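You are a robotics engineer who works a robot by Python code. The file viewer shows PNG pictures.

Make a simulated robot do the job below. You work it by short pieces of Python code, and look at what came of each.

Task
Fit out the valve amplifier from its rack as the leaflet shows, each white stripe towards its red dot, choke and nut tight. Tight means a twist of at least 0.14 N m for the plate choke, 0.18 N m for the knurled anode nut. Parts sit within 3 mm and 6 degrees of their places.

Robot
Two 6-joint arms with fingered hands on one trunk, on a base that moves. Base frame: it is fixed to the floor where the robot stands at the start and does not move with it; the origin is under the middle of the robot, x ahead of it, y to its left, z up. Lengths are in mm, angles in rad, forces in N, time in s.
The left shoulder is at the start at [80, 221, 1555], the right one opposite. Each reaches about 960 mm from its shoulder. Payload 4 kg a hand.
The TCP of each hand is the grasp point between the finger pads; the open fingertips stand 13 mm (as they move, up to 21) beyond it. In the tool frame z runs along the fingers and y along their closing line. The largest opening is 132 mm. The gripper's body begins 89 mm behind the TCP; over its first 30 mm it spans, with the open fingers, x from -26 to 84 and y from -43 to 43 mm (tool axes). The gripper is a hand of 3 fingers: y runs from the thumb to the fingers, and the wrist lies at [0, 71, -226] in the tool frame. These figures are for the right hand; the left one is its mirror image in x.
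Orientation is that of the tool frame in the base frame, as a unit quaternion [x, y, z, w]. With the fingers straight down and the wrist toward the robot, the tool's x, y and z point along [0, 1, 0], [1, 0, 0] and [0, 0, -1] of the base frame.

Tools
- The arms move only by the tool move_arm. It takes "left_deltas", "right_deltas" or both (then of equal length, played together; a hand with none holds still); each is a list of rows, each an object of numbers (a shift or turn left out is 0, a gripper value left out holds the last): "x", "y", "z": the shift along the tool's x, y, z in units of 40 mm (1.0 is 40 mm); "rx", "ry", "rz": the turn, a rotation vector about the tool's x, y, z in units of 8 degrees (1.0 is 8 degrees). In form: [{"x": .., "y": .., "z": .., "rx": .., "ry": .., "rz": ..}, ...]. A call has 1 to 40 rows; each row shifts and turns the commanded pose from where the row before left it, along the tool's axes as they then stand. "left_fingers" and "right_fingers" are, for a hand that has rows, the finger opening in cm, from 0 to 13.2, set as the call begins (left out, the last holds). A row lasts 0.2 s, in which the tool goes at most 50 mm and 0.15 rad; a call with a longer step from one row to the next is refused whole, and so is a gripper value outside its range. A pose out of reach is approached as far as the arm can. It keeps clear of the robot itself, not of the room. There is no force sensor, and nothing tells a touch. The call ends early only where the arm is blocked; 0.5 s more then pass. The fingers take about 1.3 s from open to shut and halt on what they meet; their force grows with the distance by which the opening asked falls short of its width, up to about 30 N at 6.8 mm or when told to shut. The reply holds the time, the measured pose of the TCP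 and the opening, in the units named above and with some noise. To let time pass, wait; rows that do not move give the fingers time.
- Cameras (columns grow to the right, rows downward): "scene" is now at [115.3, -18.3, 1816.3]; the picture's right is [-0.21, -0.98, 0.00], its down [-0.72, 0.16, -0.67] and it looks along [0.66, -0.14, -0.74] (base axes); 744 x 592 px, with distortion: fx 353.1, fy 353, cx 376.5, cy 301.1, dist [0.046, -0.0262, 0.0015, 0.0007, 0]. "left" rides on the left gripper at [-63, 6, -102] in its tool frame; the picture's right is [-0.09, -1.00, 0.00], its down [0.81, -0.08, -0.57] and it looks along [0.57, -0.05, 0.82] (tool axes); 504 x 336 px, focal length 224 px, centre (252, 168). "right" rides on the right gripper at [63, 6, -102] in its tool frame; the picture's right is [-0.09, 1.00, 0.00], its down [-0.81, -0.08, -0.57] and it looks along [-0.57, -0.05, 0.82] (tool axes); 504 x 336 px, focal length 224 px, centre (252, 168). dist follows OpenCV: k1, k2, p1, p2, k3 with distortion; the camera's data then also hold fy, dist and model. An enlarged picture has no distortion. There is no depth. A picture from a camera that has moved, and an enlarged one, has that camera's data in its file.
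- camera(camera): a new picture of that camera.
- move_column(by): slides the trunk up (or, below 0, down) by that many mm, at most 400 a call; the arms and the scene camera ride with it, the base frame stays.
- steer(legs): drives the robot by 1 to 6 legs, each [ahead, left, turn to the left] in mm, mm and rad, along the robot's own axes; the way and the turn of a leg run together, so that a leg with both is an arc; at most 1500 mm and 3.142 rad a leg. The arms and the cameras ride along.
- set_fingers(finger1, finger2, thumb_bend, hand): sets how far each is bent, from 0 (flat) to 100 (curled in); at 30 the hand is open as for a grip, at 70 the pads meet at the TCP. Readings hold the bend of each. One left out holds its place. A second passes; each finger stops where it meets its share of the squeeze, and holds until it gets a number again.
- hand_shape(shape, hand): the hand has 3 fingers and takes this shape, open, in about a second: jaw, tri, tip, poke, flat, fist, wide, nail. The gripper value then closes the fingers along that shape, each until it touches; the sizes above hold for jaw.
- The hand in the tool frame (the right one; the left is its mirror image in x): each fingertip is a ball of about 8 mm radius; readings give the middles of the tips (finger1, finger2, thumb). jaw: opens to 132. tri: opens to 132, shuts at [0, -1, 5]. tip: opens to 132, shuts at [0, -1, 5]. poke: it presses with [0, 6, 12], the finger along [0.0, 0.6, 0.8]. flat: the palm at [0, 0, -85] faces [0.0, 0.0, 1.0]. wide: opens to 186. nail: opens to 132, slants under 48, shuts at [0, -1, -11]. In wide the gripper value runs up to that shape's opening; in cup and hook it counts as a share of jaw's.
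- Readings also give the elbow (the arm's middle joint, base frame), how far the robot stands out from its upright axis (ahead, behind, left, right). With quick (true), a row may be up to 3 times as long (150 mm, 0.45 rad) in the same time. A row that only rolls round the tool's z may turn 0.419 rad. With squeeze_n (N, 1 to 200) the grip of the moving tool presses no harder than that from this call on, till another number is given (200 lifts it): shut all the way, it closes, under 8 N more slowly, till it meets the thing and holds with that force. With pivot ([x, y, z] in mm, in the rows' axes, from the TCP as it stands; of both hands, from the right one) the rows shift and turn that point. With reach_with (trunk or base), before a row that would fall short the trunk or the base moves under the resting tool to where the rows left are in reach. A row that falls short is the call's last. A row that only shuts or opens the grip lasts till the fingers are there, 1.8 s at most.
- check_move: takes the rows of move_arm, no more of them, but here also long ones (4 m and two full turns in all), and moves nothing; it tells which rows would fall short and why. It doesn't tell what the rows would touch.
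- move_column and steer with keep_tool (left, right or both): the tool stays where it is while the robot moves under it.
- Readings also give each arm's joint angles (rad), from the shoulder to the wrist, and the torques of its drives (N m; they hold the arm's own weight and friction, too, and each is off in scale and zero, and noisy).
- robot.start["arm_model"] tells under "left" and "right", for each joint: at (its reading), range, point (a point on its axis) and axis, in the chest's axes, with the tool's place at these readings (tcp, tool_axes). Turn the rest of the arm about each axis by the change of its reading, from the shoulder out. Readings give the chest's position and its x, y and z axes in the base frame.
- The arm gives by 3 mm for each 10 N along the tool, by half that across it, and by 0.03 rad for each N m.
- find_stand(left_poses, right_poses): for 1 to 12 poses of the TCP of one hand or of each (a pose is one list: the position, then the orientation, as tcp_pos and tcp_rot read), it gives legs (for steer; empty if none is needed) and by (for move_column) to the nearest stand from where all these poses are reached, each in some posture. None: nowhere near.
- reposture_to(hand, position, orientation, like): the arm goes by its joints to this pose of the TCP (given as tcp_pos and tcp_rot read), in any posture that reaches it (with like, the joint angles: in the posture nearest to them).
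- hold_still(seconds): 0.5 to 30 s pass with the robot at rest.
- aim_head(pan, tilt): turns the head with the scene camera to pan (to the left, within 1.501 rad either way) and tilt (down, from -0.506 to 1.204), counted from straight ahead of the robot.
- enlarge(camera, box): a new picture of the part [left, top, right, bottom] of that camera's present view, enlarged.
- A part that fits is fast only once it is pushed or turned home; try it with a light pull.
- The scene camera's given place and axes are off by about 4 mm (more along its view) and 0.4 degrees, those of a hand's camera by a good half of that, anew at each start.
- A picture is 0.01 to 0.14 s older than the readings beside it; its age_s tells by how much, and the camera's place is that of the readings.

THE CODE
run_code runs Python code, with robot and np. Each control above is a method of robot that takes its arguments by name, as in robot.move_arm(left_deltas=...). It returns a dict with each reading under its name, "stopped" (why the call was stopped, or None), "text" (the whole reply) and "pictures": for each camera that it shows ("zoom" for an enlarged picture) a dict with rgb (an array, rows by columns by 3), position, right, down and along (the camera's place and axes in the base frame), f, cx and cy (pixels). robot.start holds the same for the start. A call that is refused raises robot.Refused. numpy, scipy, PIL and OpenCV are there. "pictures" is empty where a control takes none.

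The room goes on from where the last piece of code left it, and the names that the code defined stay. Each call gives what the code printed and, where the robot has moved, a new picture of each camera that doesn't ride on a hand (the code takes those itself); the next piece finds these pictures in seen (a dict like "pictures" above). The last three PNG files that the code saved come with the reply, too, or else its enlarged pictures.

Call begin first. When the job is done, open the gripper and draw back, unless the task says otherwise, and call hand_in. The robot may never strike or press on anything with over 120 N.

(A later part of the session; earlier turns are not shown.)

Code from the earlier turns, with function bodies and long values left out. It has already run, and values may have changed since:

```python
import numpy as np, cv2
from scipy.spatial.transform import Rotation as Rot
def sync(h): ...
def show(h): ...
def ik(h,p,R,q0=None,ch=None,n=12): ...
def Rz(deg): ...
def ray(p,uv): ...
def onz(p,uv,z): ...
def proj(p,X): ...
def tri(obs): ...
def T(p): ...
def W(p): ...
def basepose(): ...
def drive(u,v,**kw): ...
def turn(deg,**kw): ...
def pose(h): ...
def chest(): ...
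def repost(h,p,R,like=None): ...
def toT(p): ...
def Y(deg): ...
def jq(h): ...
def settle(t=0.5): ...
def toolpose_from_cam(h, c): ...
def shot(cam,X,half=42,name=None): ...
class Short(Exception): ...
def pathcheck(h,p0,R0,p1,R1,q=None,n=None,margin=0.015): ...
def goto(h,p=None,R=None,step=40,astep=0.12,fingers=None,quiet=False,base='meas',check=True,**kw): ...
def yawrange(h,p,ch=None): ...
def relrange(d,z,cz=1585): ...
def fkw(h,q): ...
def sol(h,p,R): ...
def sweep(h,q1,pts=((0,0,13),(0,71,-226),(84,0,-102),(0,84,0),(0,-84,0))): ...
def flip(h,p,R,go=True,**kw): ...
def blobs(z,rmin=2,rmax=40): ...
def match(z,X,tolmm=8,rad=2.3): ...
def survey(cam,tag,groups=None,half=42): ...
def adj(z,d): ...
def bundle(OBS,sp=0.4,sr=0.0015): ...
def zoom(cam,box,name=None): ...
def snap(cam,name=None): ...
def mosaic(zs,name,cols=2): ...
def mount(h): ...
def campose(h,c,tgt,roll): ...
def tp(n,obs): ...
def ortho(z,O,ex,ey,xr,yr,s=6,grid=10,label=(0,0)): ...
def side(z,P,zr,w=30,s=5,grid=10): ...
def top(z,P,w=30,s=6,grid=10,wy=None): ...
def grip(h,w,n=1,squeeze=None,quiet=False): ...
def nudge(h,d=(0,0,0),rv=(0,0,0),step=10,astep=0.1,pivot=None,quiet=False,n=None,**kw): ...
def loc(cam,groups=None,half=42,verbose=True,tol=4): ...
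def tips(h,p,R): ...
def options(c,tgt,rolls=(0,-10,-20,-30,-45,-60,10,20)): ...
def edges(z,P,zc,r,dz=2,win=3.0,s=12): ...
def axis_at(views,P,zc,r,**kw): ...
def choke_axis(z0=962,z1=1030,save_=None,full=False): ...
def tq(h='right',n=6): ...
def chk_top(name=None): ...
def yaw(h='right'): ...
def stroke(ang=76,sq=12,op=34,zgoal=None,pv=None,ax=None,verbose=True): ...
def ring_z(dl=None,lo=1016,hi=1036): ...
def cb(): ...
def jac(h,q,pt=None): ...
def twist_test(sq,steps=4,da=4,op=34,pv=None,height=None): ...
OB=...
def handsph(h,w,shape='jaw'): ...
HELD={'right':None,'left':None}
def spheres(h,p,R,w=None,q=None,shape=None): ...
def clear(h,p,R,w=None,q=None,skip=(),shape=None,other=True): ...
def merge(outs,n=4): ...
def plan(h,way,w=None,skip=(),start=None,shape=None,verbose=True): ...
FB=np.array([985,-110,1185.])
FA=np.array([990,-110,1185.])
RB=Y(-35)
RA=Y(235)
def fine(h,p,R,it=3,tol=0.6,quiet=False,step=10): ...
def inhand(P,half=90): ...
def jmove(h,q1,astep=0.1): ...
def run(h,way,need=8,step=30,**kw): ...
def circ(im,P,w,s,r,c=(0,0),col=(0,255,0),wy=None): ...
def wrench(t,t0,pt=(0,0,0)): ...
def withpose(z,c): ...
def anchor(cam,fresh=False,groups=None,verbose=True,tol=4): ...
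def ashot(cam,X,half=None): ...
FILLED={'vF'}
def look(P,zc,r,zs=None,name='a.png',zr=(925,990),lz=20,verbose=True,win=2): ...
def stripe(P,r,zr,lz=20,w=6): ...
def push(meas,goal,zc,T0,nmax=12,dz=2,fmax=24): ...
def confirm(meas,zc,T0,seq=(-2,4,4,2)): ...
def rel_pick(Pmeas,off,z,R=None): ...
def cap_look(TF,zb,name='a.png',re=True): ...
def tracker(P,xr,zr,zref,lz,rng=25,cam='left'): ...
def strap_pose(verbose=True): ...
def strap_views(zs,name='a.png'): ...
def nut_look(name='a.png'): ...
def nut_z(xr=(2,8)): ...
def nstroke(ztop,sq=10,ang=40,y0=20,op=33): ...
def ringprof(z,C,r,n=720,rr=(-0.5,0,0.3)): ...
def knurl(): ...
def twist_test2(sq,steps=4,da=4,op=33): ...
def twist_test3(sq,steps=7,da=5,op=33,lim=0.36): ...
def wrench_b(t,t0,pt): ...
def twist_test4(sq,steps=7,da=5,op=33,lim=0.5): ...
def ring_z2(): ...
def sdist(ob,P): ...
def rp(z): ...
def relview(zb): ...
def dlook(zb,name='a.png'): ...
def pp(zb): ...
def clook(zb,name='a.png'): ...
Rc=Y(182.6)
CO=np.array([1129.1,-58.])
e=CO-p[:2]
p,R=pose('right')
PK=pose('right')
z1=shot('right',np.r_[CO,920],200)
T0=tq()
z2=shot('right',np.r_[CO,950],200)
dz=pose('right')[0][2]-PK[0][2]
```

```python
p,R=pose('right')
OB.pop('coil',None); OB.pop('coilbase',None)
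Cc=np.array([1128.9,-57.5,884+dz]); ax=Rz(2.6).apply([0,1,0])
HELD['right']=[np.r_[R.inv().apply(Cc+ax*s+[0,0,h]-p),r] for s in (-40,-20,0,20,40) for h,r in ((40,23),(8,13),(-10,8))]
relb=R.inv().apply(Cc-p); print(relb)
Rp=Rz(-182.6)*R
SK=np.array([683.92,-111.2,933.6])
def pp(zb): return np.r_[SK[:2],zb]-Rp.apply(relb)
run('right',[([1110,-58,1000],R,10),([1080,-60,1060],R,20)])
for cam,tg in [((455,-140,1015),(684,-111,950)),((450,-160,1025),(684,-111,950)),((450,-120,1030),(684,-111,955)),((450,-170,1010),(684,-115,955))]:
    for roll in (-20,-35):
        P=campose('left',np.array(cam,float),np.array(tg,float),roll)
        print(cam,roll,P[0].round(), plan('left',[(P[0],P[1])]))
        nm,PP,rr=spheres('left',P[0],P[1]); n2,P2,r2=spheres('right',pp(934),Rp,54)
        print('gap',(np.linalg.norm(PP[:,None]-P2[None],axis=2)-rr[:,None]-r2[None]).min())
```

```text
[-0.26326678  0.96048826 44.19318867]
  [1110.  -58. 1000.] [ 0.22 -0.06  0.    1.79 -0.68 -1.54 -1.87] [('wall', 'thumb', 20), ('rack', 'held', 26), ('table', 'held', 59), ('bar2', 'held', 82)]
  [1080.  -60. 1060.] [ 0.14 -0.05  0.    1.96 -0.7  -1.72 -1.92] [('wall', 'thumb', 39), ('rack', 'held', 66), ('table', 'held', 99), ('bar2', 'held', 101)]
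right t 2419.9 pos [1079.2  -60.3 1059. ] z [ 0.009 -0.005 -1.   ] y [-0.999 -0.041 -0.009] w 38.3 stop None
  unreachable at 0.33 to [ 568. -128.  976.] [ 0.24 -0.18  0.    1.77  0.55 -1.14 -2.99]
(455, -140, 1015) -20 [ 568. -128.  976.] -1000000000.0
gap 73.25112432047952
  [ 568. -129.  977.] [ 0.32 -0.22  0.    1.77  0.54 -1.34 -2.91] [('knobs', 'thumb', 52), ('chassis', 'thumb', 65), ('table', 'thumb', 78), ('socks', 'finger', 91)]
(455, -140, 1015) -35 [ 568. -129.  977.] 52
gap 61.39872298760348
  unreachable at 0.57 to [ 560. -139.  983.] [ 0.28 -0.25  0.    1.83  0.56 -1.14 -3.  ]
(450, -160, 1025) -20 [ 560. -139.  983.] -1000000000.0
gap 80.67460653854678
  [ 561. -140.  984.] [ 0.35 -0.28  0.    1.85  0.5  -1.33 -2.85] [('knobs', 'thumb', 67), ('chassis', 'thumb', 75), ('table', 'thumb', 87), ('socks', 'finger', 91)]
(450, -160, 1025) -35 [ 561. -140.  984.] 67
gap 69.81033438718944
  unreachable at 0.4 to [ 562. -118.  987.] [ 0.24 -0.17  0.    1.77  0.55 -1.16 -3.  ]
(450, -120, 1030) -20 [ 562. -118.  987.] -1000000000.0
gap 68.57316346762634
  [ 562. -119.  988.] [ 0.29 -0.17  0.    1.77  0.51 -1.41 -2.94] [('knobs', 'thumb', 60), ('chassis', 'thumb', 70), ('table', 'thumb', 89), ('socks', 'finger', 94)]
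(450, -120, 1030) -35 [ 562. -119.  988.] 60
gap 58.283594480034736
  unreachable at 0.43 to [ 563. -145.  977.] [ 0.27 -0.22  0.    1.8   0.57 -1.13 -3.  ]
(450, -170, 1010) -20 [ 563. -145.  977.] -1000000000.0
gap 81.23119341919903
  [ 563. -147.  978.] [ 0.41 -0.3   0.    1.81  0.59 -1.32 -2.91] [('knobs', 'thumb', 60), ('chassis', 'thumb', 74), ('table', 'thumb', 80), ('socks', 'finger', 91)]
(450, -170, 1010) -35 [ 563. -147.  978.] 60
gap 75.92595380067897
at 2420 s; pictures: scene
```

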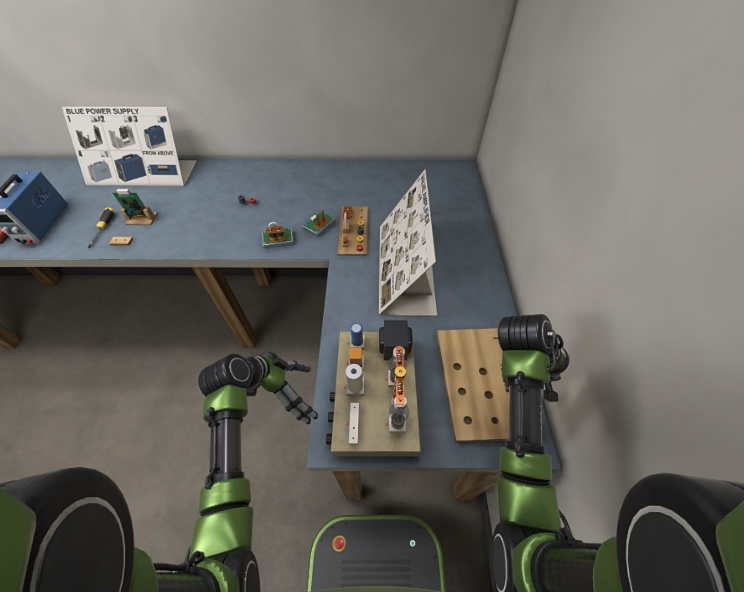

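```python
OBSP5=campose('left',np.array((455,-140,1015.)),np.array((684,-111,950.)),-35)
run('left',[(OBSP5[0],OBSP5[1])]); settle(0.8)
anchor('left',fresh=True)
way=[(FA,RA),('j',FB,RB),([900,60,1200],Y(-10)),([690,40,1200],Rp),(pp(1130),Rp),(pp(1040),Rp),(pp(980),Rp,12)]
run('right',way)
settle(0.8); fine('right',pp(962),Rp)
anchor('left'); anchor('scene')
a=ashot('left',SK+[0,0,30],75); b=ashot('scene',SK+[0,0,30])
mosaic([ortho(a,[SK[0],0,0],[0,-1,0],[0,0,1],(50,172),(920,1010),8,5)],'a.png')
z2=inhand([0,0,10],200)
mosaic([top(b,np.r_[SK[:2],962],30,5,5,wy=70),top(z2,np.r_[SK[:2],970],30,5,5,wy=70)],'b.png')
c=snap('left','c.png')
```

```text
[ 568. -129.  977.] [ 0.32 -0.22  0.    1.77  0.54 -1.34 -2.91] [('knobs', 'thumb', 52), ('chassis', 'thumb', 65), ('table', 'thumb', 78), ('socks', 'finger', 91)]
left t 2420.9 pos [ 567.9 -130.4  975.2] z [ 0.7   -0.233 -0.675] y [ 0.202 -0.842  0.5  ] w 131.9 stop None
left holes {'coil': 3} err [0.12 0.13] d [ 0.2496  0.114   1.2306 -0.0002  0.0003  0.    ]
  [ 990. -110. 1185.] [-0.04 -0.19  0.    2.5  -0.41 -1.71 -2.67] [('wall', 'thumb', 71), ('rack', 'held', 122), ('nutF', 'held', 146), ('vN', 'held', 148)]
  [ 985. -110. 1185.] [ 0.31 -0.11  0.    2.42  0.72 -1.96  2.28] [('nutF', 'held', 85), ('resF', 'held', 92), ('chokestud', 'held', 96), ('resN', 'held', 96)]
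  [ 900.   60. 1200.] [ 0.02  0.35  0.    1.87  0.76 -1.97  2.13] [('resF', 'held', 97), ('capF', 'held', 97), ('strap', 'held', 99), ('capFp', 'held', 102)]
  [ 690.   40. 1200.] [-0.41  0.43  0.    1.75  0.65 -1.79  2.26] [('resF', 'held', 35), ('capFp', 'held', 41), ('strap', 'held', 47), ('capF', 'held', 51)]
  [ 683. -111. 1174.] [-0.6   0.09  0.    2.16  0.57 -1.76  2.43] [('nutF', 'finger', 89), ('resN', 'finger', 91), ('drv', 'held', 92), ('capN', 'held', 94)]
  [ 683. -111. 1084.] [-0.6  -0.01  0.    1.99  0.56 -1.53  2.28] [('drv', 'held', 28), ('resN', 'finger', 43), ('capN', 'finger', 43), ('vN', 'finger', 46)]
  [ 683. -111. 1024.] [-0.6  -0.05  0.    1.85  0.57 -1.38  2.19] [('drv', 'held', 13), ('vN', 'finger', 21), ('socks', 'held', 28), ('capN', 'finger', 31)]
right t 2444.2 pos [ 686. -110. 1024.] z [-0.005  0.004 -1.   ] y [ 1.    -0.007 -0.005] w 37.1 stop None
right t 2448.8 pos [ 683.3 -110.8 1006.8] z [-0.011  0.009 -1.   ] y [ 1.    -0.01  -0.011] w 36.8 stop None
left holes {'coil': 3} err [0.18 0.25] d [ 0.0933 -0.1245 -0.1057  0.0002  0.0001  0.    ]
scene holes {} err None d [0. 0. 0. 0. 0. 0.]
at 2449 s; pictures: scene, a.png, b.png, c.png
```

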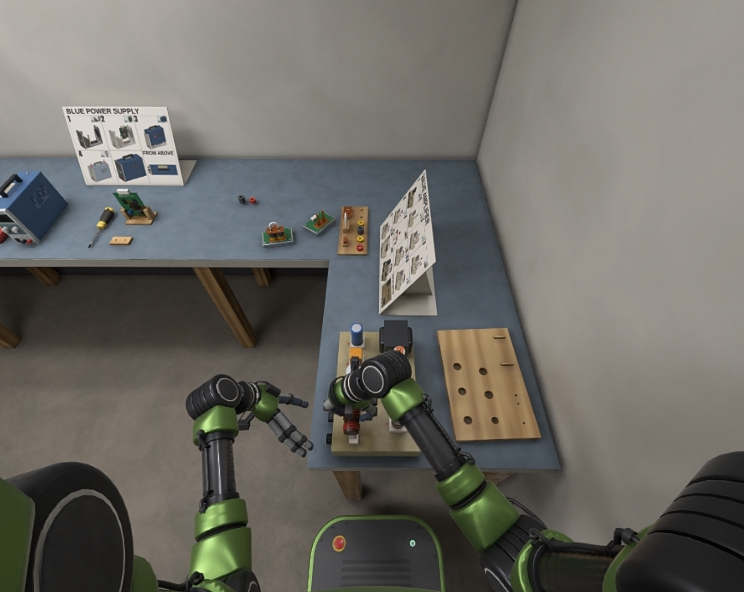

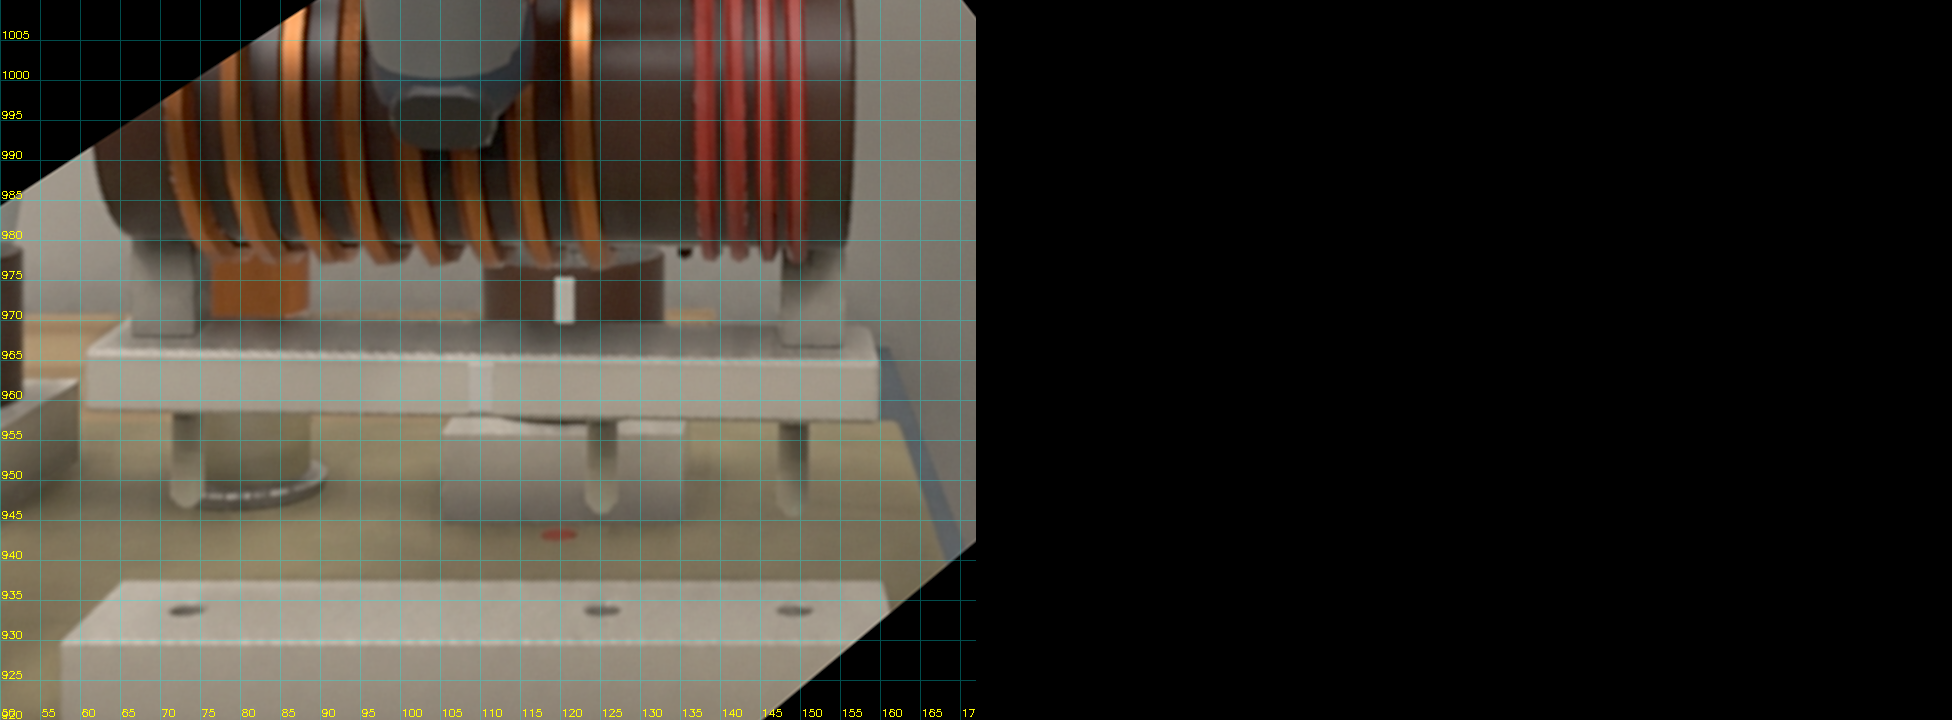

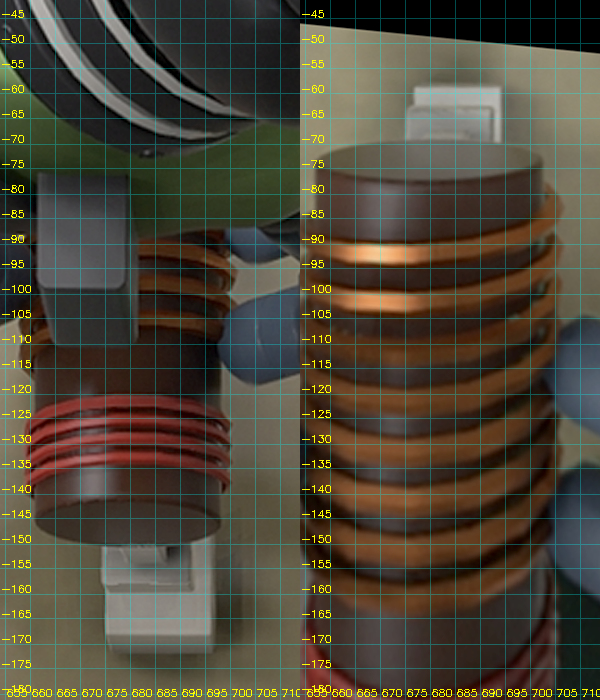

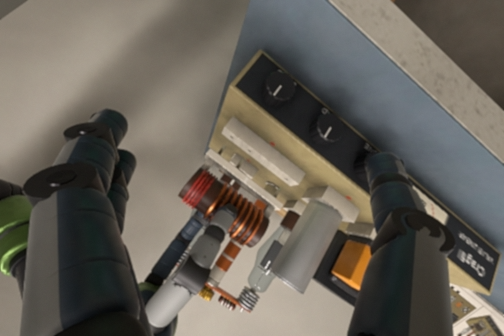

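```python
nudge('right',[0,0,0],[-0.8,0,0],pivot=relb,quiet=True); nudge('right',[0,0,-8],step=4,quiet=True); settle(0.6); show('right')
def klook(zb,name='a.png'):
    anchor('left',verbose=False)
    a=ashot('left',SK+[0,0,10],70); b=shot('scene',np.array([684,-155,945.]),62); z2=shot('right',np.array([684,-66,zb+5]),42)
    i1=ortho(a,[SK[0],0,0],[0,-1,0],[0,0,1],(55,167),(925,970),10,5)
    i2=top(b,np.array([684,-159,zb+7]),16,12,2,wy=8); i3=top(b,np.array([684,-159,933.6]),16,12,2,wy=8)
    i4=top(z2,np.array([684,-63,zb+7]),16,12,2,wy=8); i5=top(z2,np.array([684,-63,933.6]),16,12,2,wy=8)
    W_=1120; pad=lambda im: np.pad(im,((0,4),(0,W_-im.shape[1]),(0,0)))
    im=np.vstack([pad(i1),pad(np.hstack([i2,i4])),pad(np.hstack([i3,i5]))])
    from PIL import Image; Image.fromarray(im).save(name)
    return a,b,z2
a,b,z2=klook(953)
```

```text
right t 2450.8 pos [ 682.6 -109.8  998.9] z [-0.01  -0.002 -1.   ] y [ 1.    -0.007 -0.01 ] w 36.8 stop None
at 2451 s; pictures: scene, a.png
```

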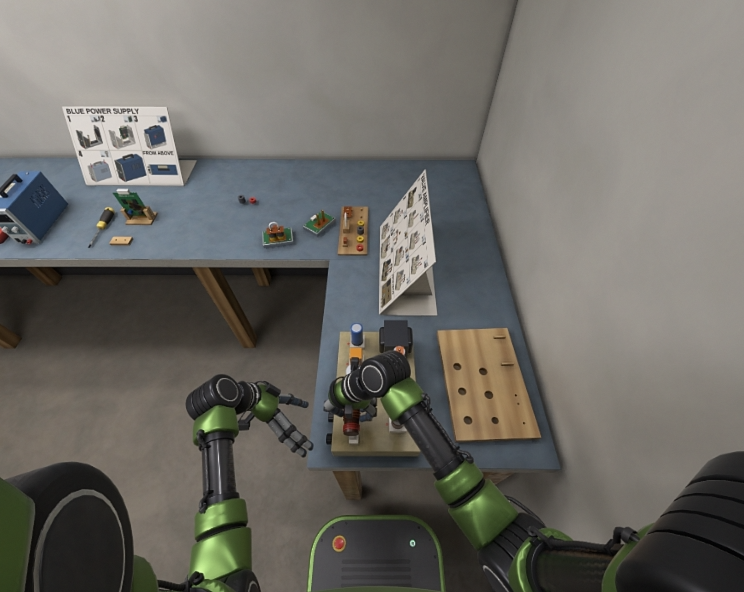

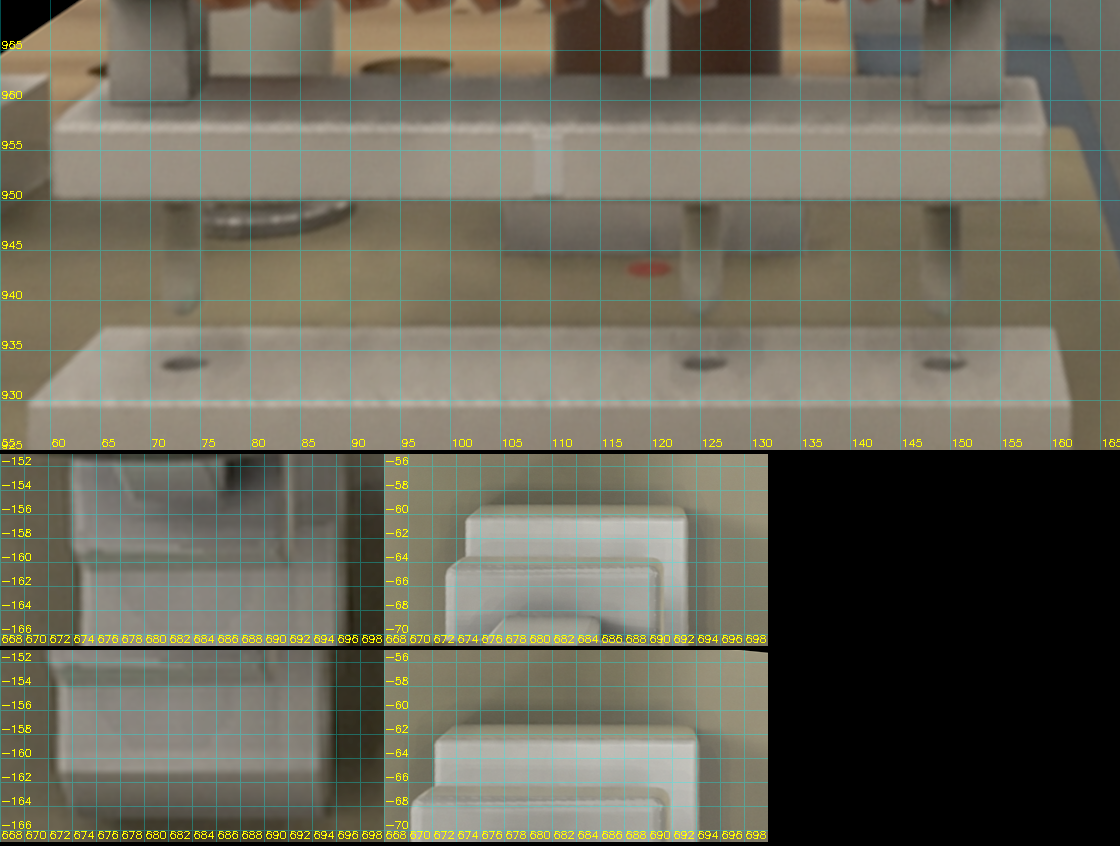

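```python
nudge('right',[0.85,-0.3,-3],[0,0,-0.1],pivot=relb,quiet=True); settle(0.6); show('right')
a,b,z2=klook(950)
z3=shot('right',np.array([684,-70,985.]),110)
mosaic([ortho(b,[684,-155.2,0],[1,0,0],[0,0,1],(-25,25),(940,1015),8,5),ortho(z3,[684,-67.2,0],[1,0,0],[0,0,1],(-25,25),(940,1015),8,5)],'b.png')
```

```text
right t 2452.0 pos [ 683.  -110.7  996.1] z [-0.01  -0.002 -1.   ] y [ 1.    -0.007 -0.01 ] w 36.8 stop None
at 2452 s; pictures: scene, a.png, b.png
```

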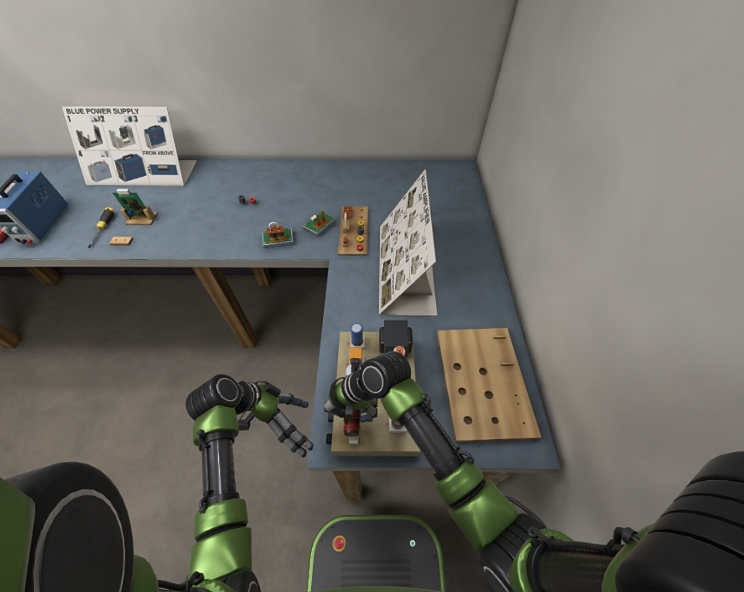

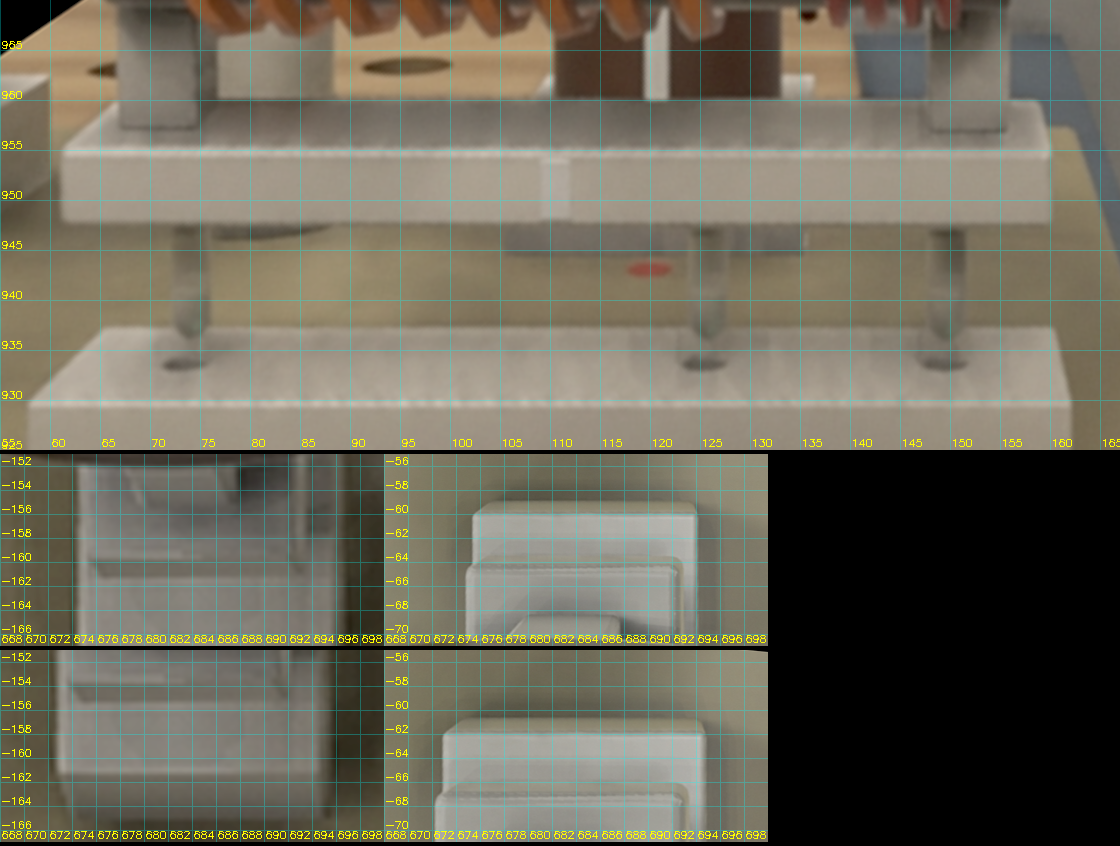

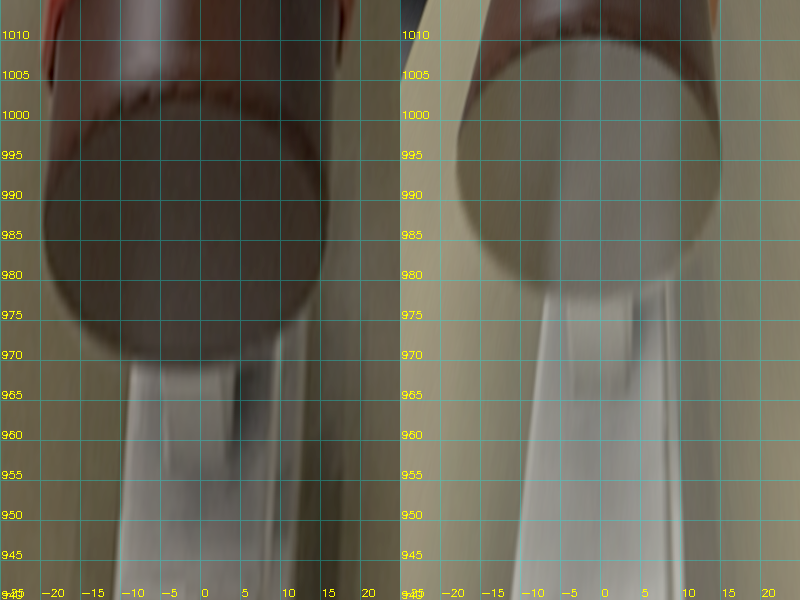

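```python
p,R=pose('right')
piv=R.inv().apply(np.array([684.0,-111.3,957])-p)
Rn=Rot.from_euler('y',3.6,degrees=True)*R; pn=np.array([684.0,-111.3,957-16.5])-Rn.apply(piv)
HH=HELD['right']; HELD['right']=None
print(merge([clear('right',pn,Rn,50,sol('right',pn,Rn))])); HELD['right']=HH
nudge('right',[-0.25,0.3,0.8],[0,3.6,-0.3],pivot=piv,quiet=True,n=2); settle(0.6); show('right')
def ends(b,zb):
    z3=shot('right',np.array([684,-70,zb+35]),110)
    mosaic([ortho(b,[684,-155.2,0],[1,0,0],[0,0,1],(-25,25),(zb-10,zb+65),8,5),ortho(z3,[684,-68.5,0],[1,0,0],[0,0,1],(-25,25),(zb-10,zb+65),8,5)],'b.png')
a,b,z2=klook(951); ends(b,951)
```

```text
[('vN', 'finger', 12), ('resN', 'neck', 29), ('socks', 'finger', 30), ('capN', 'neck', 34)]
right t 2454.3 pos [ 685.3 -110.3  996.9] z [-0.069 -0.008 -0.998] y [ 0.998 -0.015 -0.069] w 36.8 stop None
at 2454 s; pictures: scene, a.png, b.png
```

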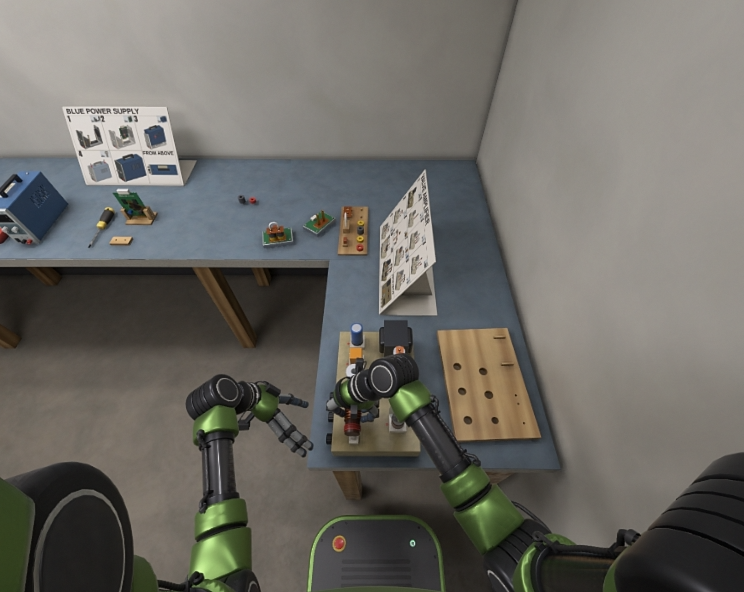

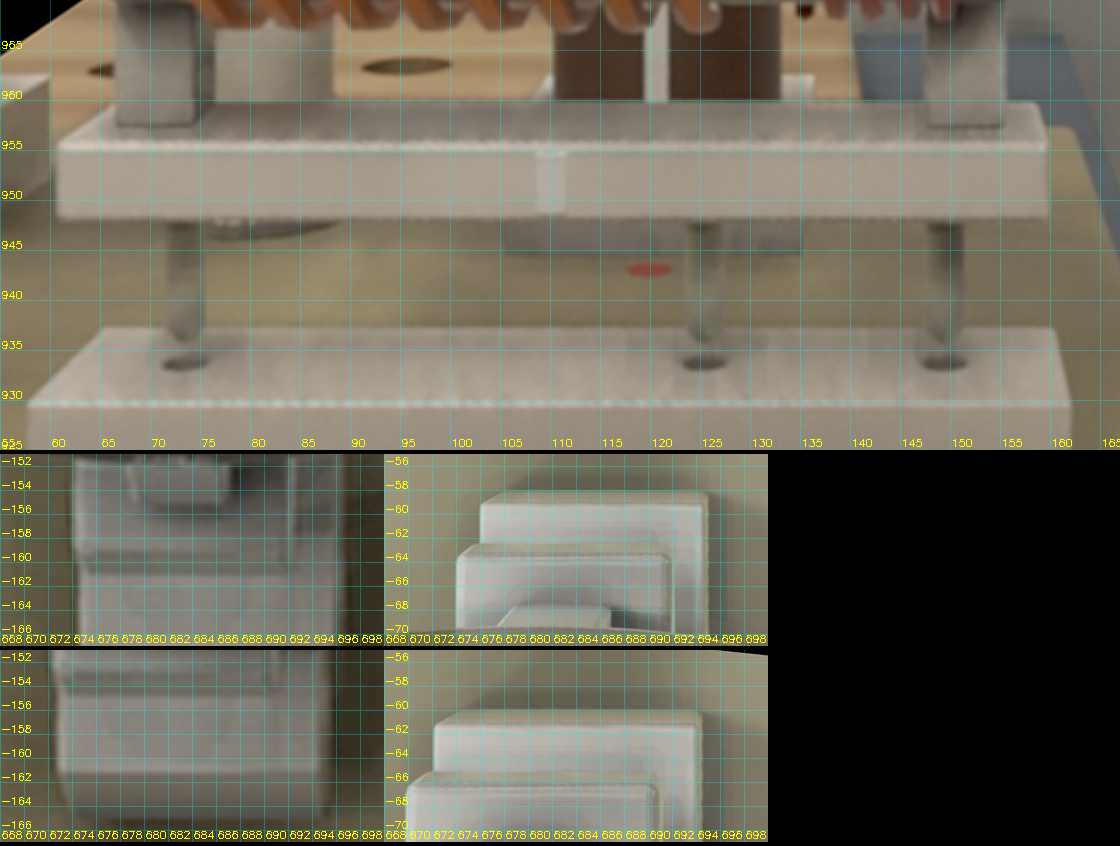

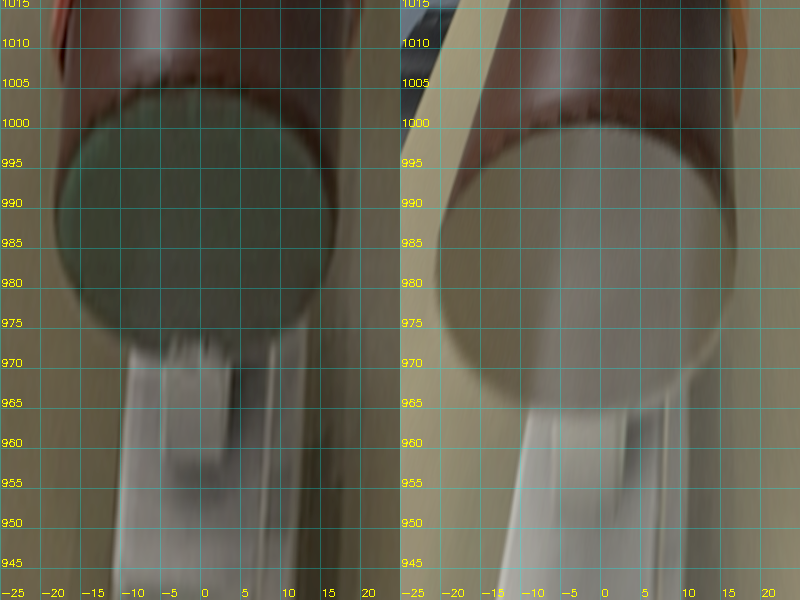

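```python
T0=tq()
def kmeas():
    anchor('left',verbose=False); a=ashot('left',SK+[0,0,10],70)
    out=[]
    for tp_,x0 in zip(KT,(62,143)):
        im=ortho(a,[SK[0]-9,0,0],[0,-1,0],[0,0,1],(x0-3,x0+16+3),(949-22,963+3),8,0)
        m=cv2.matchTemplate(im,tp_,cv2.TM_CCOEFF_NORMED); _,sc,_,(x,y)=cv2.minMaxLoc(m); out.append((x/8-3,950.6+3-y/8,sc))
    out=np.array(out)
    return dict(lat=round(out[:,0].mean(),2),top=round(out[:,1].mean(),2),ends=out[:,1].round(2).tolist(),sc=out[:,2].round(2).tolist()),a
KT=[ortho(a,[SK[0]-9,0,0],[0,-1,0],[0,0,1],(x0,x0+16),(949,963),8,0) for x0 in (62,143)]
print(kmeas()[0])
nudge('right',[0.3,0,-1.0],[0,0,0.2],pivot=piv,quiet=True); settle(0.5); print(kmeas()[0],wrench(tq(),T0)); show('right')
zc=949.6
zc,s,a=push(kmeas,942,zc,T0,nmax=5,dz=1.5,fmax=8)
a,b,z2=klook(s['top'])
```

```text
{'lat': np.float64(0.0), 'top': np.float64(950.6), 'ends': [950.6, 950.6], 'sc': [1.0, 1.0]}
{'lat': np.float64(0.0), 'top': np.float64(949.48), 'ends': [949.48, 949.48], 'sc': [0.99, 0.99]} [ 1.23  1.45  0.21 -0.33  0.25  0.14]
right t 2459.2 pos [ 686.3 -110.2  996.1] z [-0.069 -0.008 -0.998] y [ 0.998 -0.015 -0.069] w 36.8 stop None
948.1 {'lat': np.float64(0.81), 'top': np.float64(947.54), 'ends': [947.48, 947.6], 'sc': [0.96, 0.96]} [ 0.32 -0.38 -0.09  0.08  0.07 -0.01] [ 686.2 -111.5  993.1]
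946.6 {'lat': np.float64(0.0), 'top': np.float64(946.6), 'ends': [946.35, 946.85], 'sc': [0.94, 0.93]} [ 0.92 -0.45  0.38  0.13  0.2  -0.03] [ 684.7 -109.   992.9]
945.1 {'lat': np.float64(-0.06), 'top': np.float64(944.66), 'ends': [944.6, 944.72], 'sc': [0.92, 0.94]} [ 0.46  0.86  0.35 -0.21  0.15  0.05] [ 685.6 -110.   990.8]
943.6 {'lat': np.float64(-0.06), 'top': np.float64(943.66), 'ends': [943.48, 943.85], 'sc': [0.9, 0.93]} [ 0.32 -0.05  0.19  0.04  0.17 -0.02] [ 685.  -109.5  989.7]
942.1 {'lat': np.float64(-0.12), 'top': np.float64(941.85), 'ends': [941.72, 941.98], 'sc': [0.87, 0.93]} [ 0.88  0.35  0.52 -0.06  0.28 -0.03] [ 685.3 -108.6  987.5]
at 2474 s; pictures: scene, a.png
```

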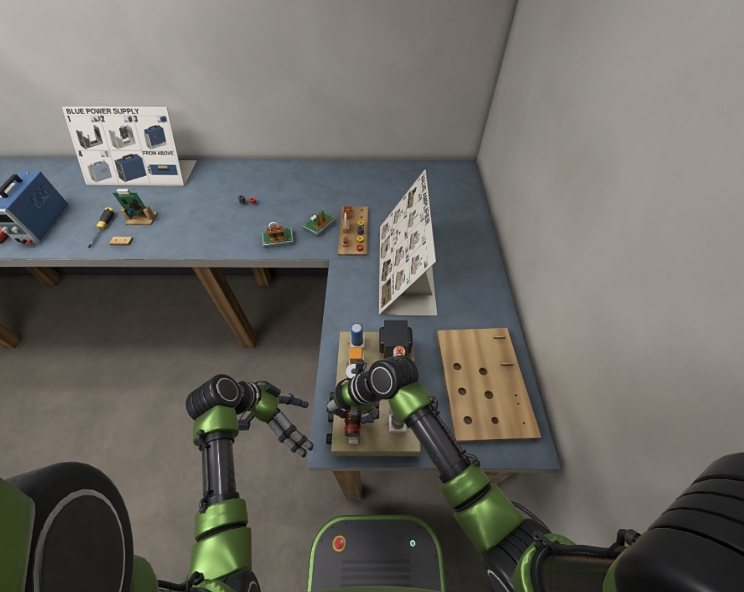

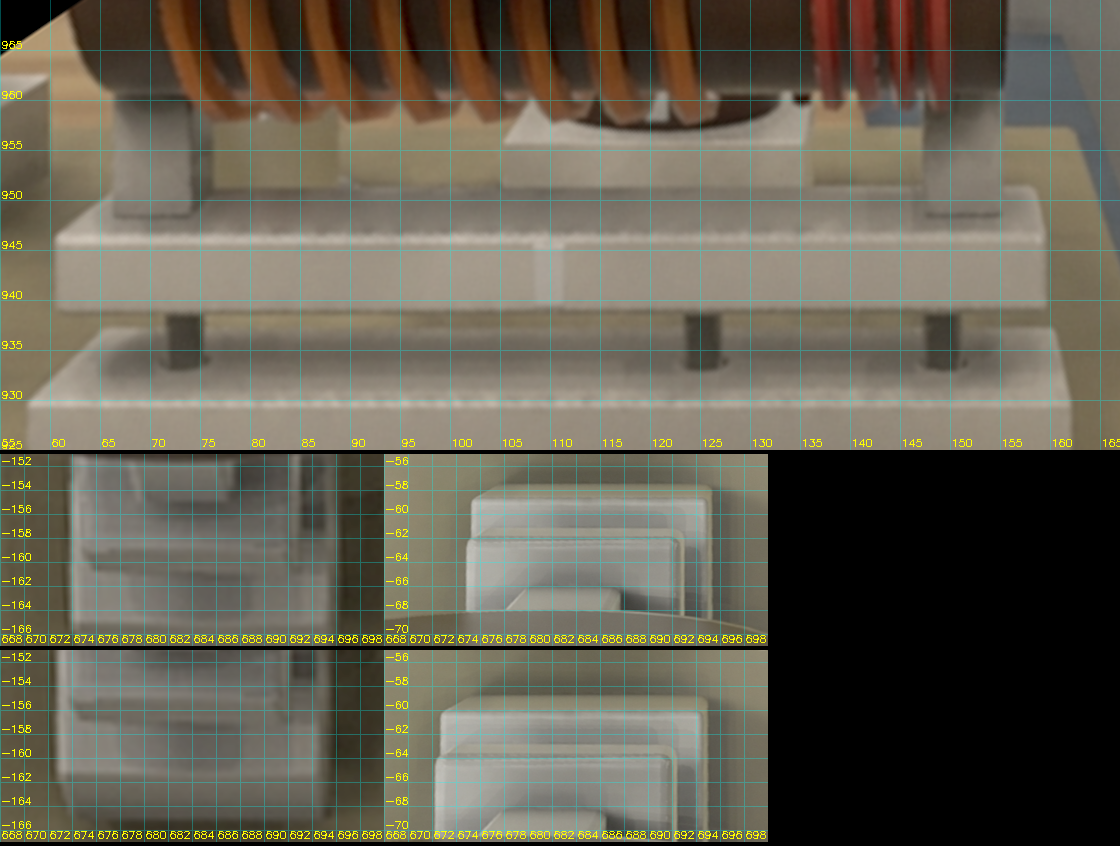

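```python
zc,s,a=push(kmeas,933.0,zc,T0,nmax=11,dz=2,fmax=19)
a,b,z2=klook(s['top'])
```

```text
940.1 {'lat': np.float64(-0.12), 'top': np.float64(940.04), 'ends': [939.72, 940.35], 'sc': [0.86, 0.91]} [ 0.59  0.59  0.   -0.14  0.33  0.04] [ 686.1 -110.8  986.2]
938.1 {'lat': np.float64(-0.19), 'top': np.float64(938.1), 'ends': [937.98, 938.22], 'sc': [0.88, 0.92]} [ 1.23  0.82 -0.03 -0.15  0.19  0.11] [ 685.  -111.1  983.6]
936.1 {'lat': np.float64(-0.12), 'top': np.float64(936.72), 'ends': [936.6, 936.85], 'sc': [0.89, 0.91]} [ 0.77 -0.3   0.91  0.08  0.17  0.01] [ 686.  -110.1  983.9]
934.1 {'lat': np.float64(0.19), 'top': np.float64(934.72), 'ends': [934.72, 934.72], 'sc': [0.78, 0.84]} [-1.01 -1.25 -1.25 -0.08 -0.1   0.03] [ 685.  -111.3  980.1]
932.1 {'lat': np.float64(-0.12), 'top': np.float64(934.85), 'ends': [934.85, 934.85], 'sc': [0.82, 0.88]} [-1.8   0.43 -5.84 -0.17  0.14  0.1 ] [ 685.1 -110.9  980. ]
930.1 {'lat': np.float64(-0.38), 'top': np.float64(934.66), 'ends': [934.6, 934.72], 'sc': [0.82, 0.88]} [-2.99  0.89 -9.86 -0.07 -0.06  0.02] [ 685.1 -110.9  979.8]
928.1 {'lat': np.float64(-0.69), 'top': np.float64(934.48), 'ends': [934.48, 934.48], 'sc': [0.82, 0.89]} [ -3.22   3.58 -14.93  -0.53   0.12   0.24] [ 686.8 -109.7  979.6]
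926.1 {'lat': np.float64(-0.81), 'top': np.float64(934.35), 'ends': [934.35, 934.35], 'sc': [0.83, 0.89]} [ -3.92   2.2  -18.74  -0.51   0.08   0.26] [ 686.6 -109.8  979.3]
924.1 {'lat': np.float64(-1.19), 'top': np.float64(934.29), 'ends': [934.22, 934.35], 'sc': [0.84, 0.88]} [ -2.18   4.96 -21.75  -0.67   0.11   0.26] [ 684.6 -110.2  978.2]
at 2499 s; pictures: scene, a.png
```

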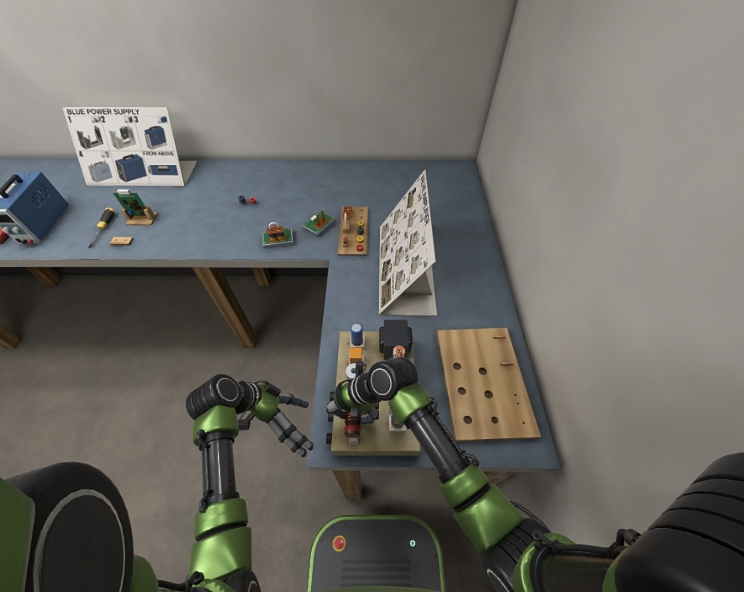

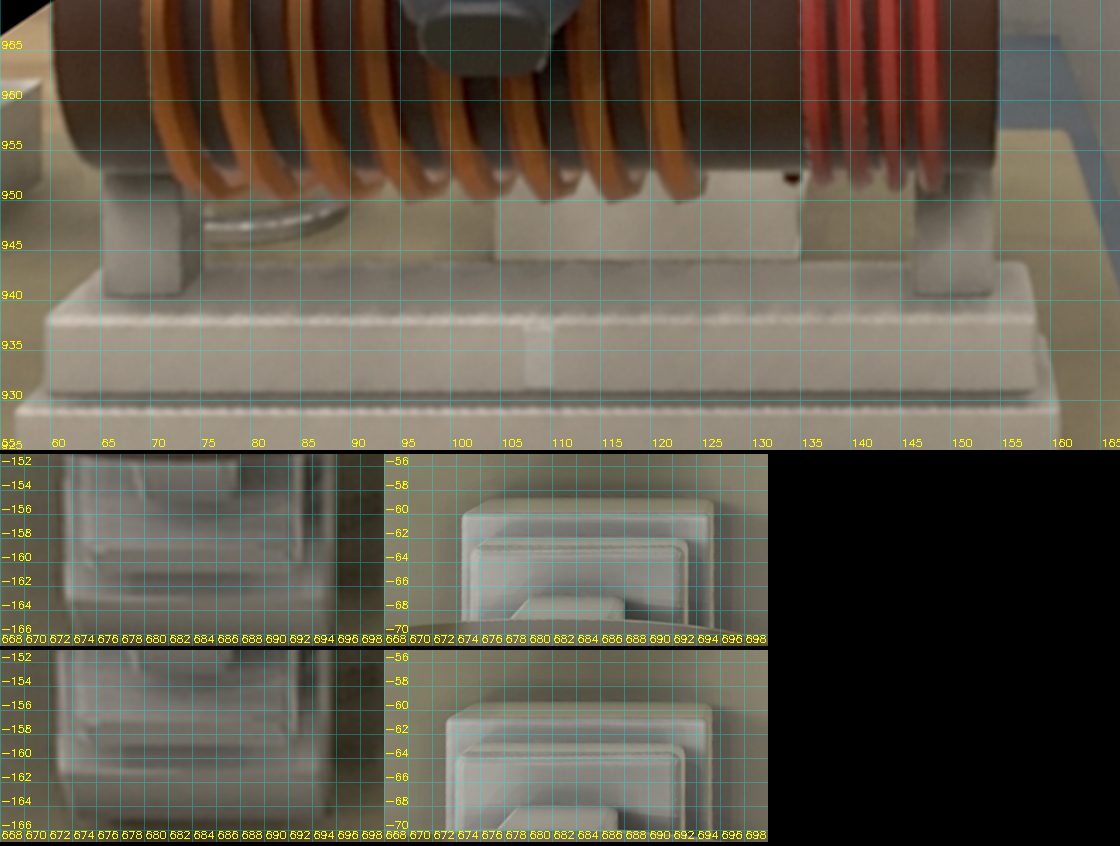

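```python
zc,s,a=confirm(kmeas,zc,T0,seq=(4,4,3,1.5,1.5))
a,b,z2=klook(s['top'])
```

```text
928.1 {'lat': np.float64(-0.44), 'top': np.float64(934.41), 'ends': [934.35, 934.48], 'sc': [0.83, 0.88]} [ -1.1    1.73 -14.18  -0.48   0.14   0.22]
932.1 {'lat': np.float64(0.06), 'top': np.float64(934.6), 'ends': [934.6, 934.6], 'sc': [0.83, 0.88]} [ 0.53  0.14 -5.75 -0.5   0.11  0.21]
935.1 {'lat': np.float64(0.12), 'top': np.float64(934.85), 'ends': [934.85, 934.85], 'sc': [0.83, 0.88]} [ 2.34  0.8   1.66 -0.27  0.2   0.06]
936.6 {'lat': np.float64(0.19), 'top': np.float64(934.98), 'ends': [934.98, 934.98], 'sc': [0.83, 0.88]} [ 3.25 -0.3   5.61  0.11  0.33 -0.02]
938.1 {'lat': np.float64(0.19), 'top': np.float64(934.98), 'ends': [934.98, 934.98], 'sc': [0.83, 0.88]} [ 2.16  0.41  7.81 -0.02  0.11  0.02]
at 2513 s; pictures: scene, a.png
```

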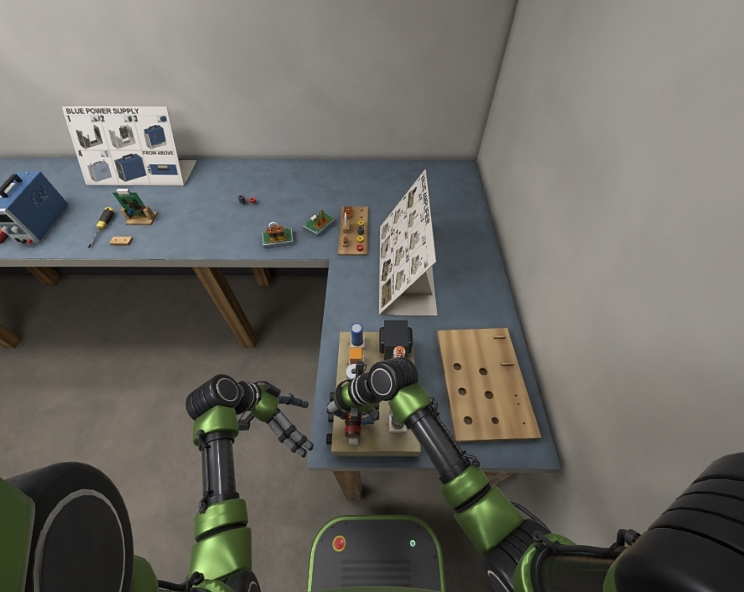

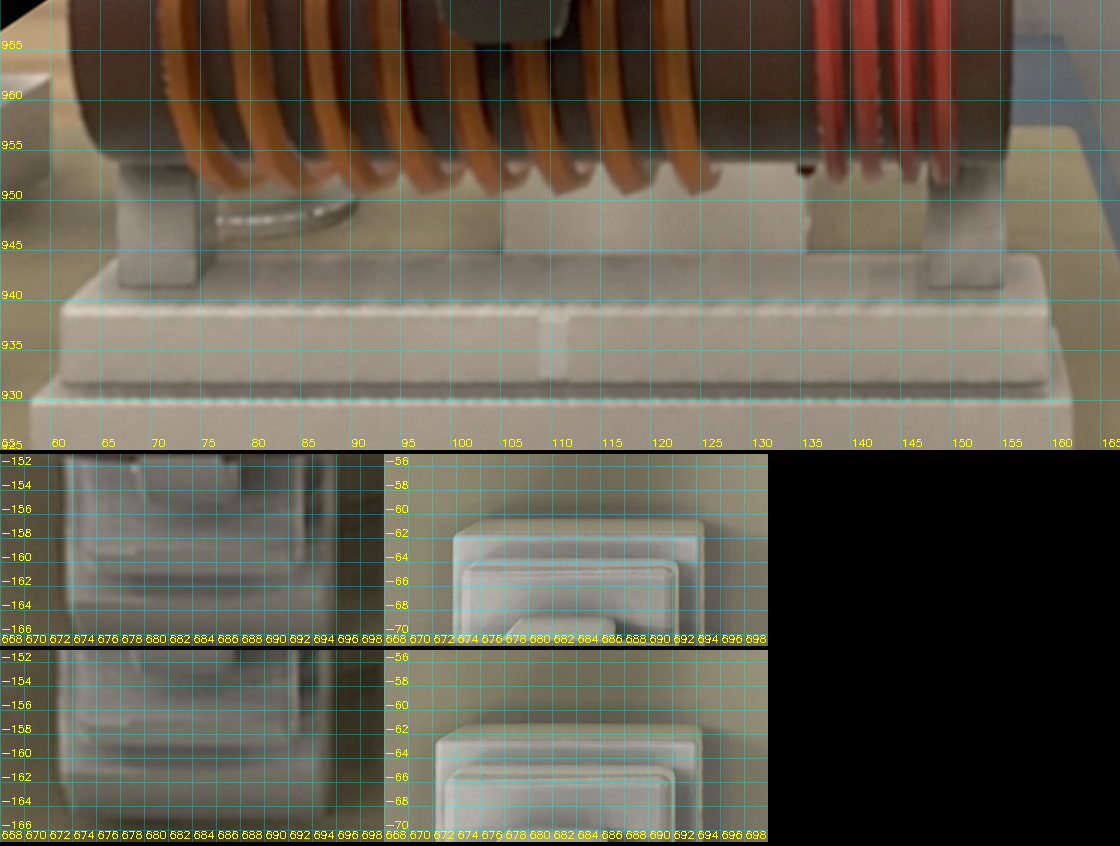

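```python
zc,s,a=confirm(kmeas,zc,T0,seq=(-2.5,-2))
grip('right',50,n=5); settle(0.5); HELD['right']=None
OB['coil']=('cylv',[684,971],22,-157,-66); FILLED.add('coil')
print(kmeas()[0])
nudge('right',[-3,0,60],step=10); settle(0.6); print(kmeas()[0])
ims=[]
for v in (-70,-111,-152):
    a=ashot('left',np.array([675,v,936.]),42)
    ims.append(ortho(a,[SK[0]-9,0,0],[0,-1,0],[0,0,1],(-v-14,-v+14),(926,950),18,2))
mosaic(ims,'a.png')
```

```text
935.6 {'lat': np.float64(0.31), 'top': np.float64(935.22), 'ends': [935.22, 935.22], 'sc': [0.83, 0.88]} [ 1.76 -1.65  0.84 -0.17  0.06  0.1 ]
933.6 {'lat': np.float64(0.0), 'top': np.float64(935.1), 'ends': [935.1, 935.1], 'sc': [0.82, 0.88]} [ 2.69 -1.92 -2.81 -0.12  0.16  0.05]
w 50.3 bend [55.0, 55.0, 55.0] tips [[13.1, 32.4, 5.7], [-12.2, 31.8, 5.3], [0.1, -34.2, 3.5]] None
{'lat': np.float64(-0.06), 'top': np.float64(934.85), 'ends': [934.85, 934.85], 'sc': [0.82, 0.88]}
right t 2523.3 pos [ 683.3 -111.4 1039.3] z [-0.068 -0.006 -0.998] y [ 0.998 -0.015 -0.067] w 50.3 stop None
{'lat': np.float64(-0.06), 'top': np.float64(934.85), 'ends': [934.85, 934.85], 'sc': [0.85, 0.87]}
at 2524 s; pictures: scene, a.png
```

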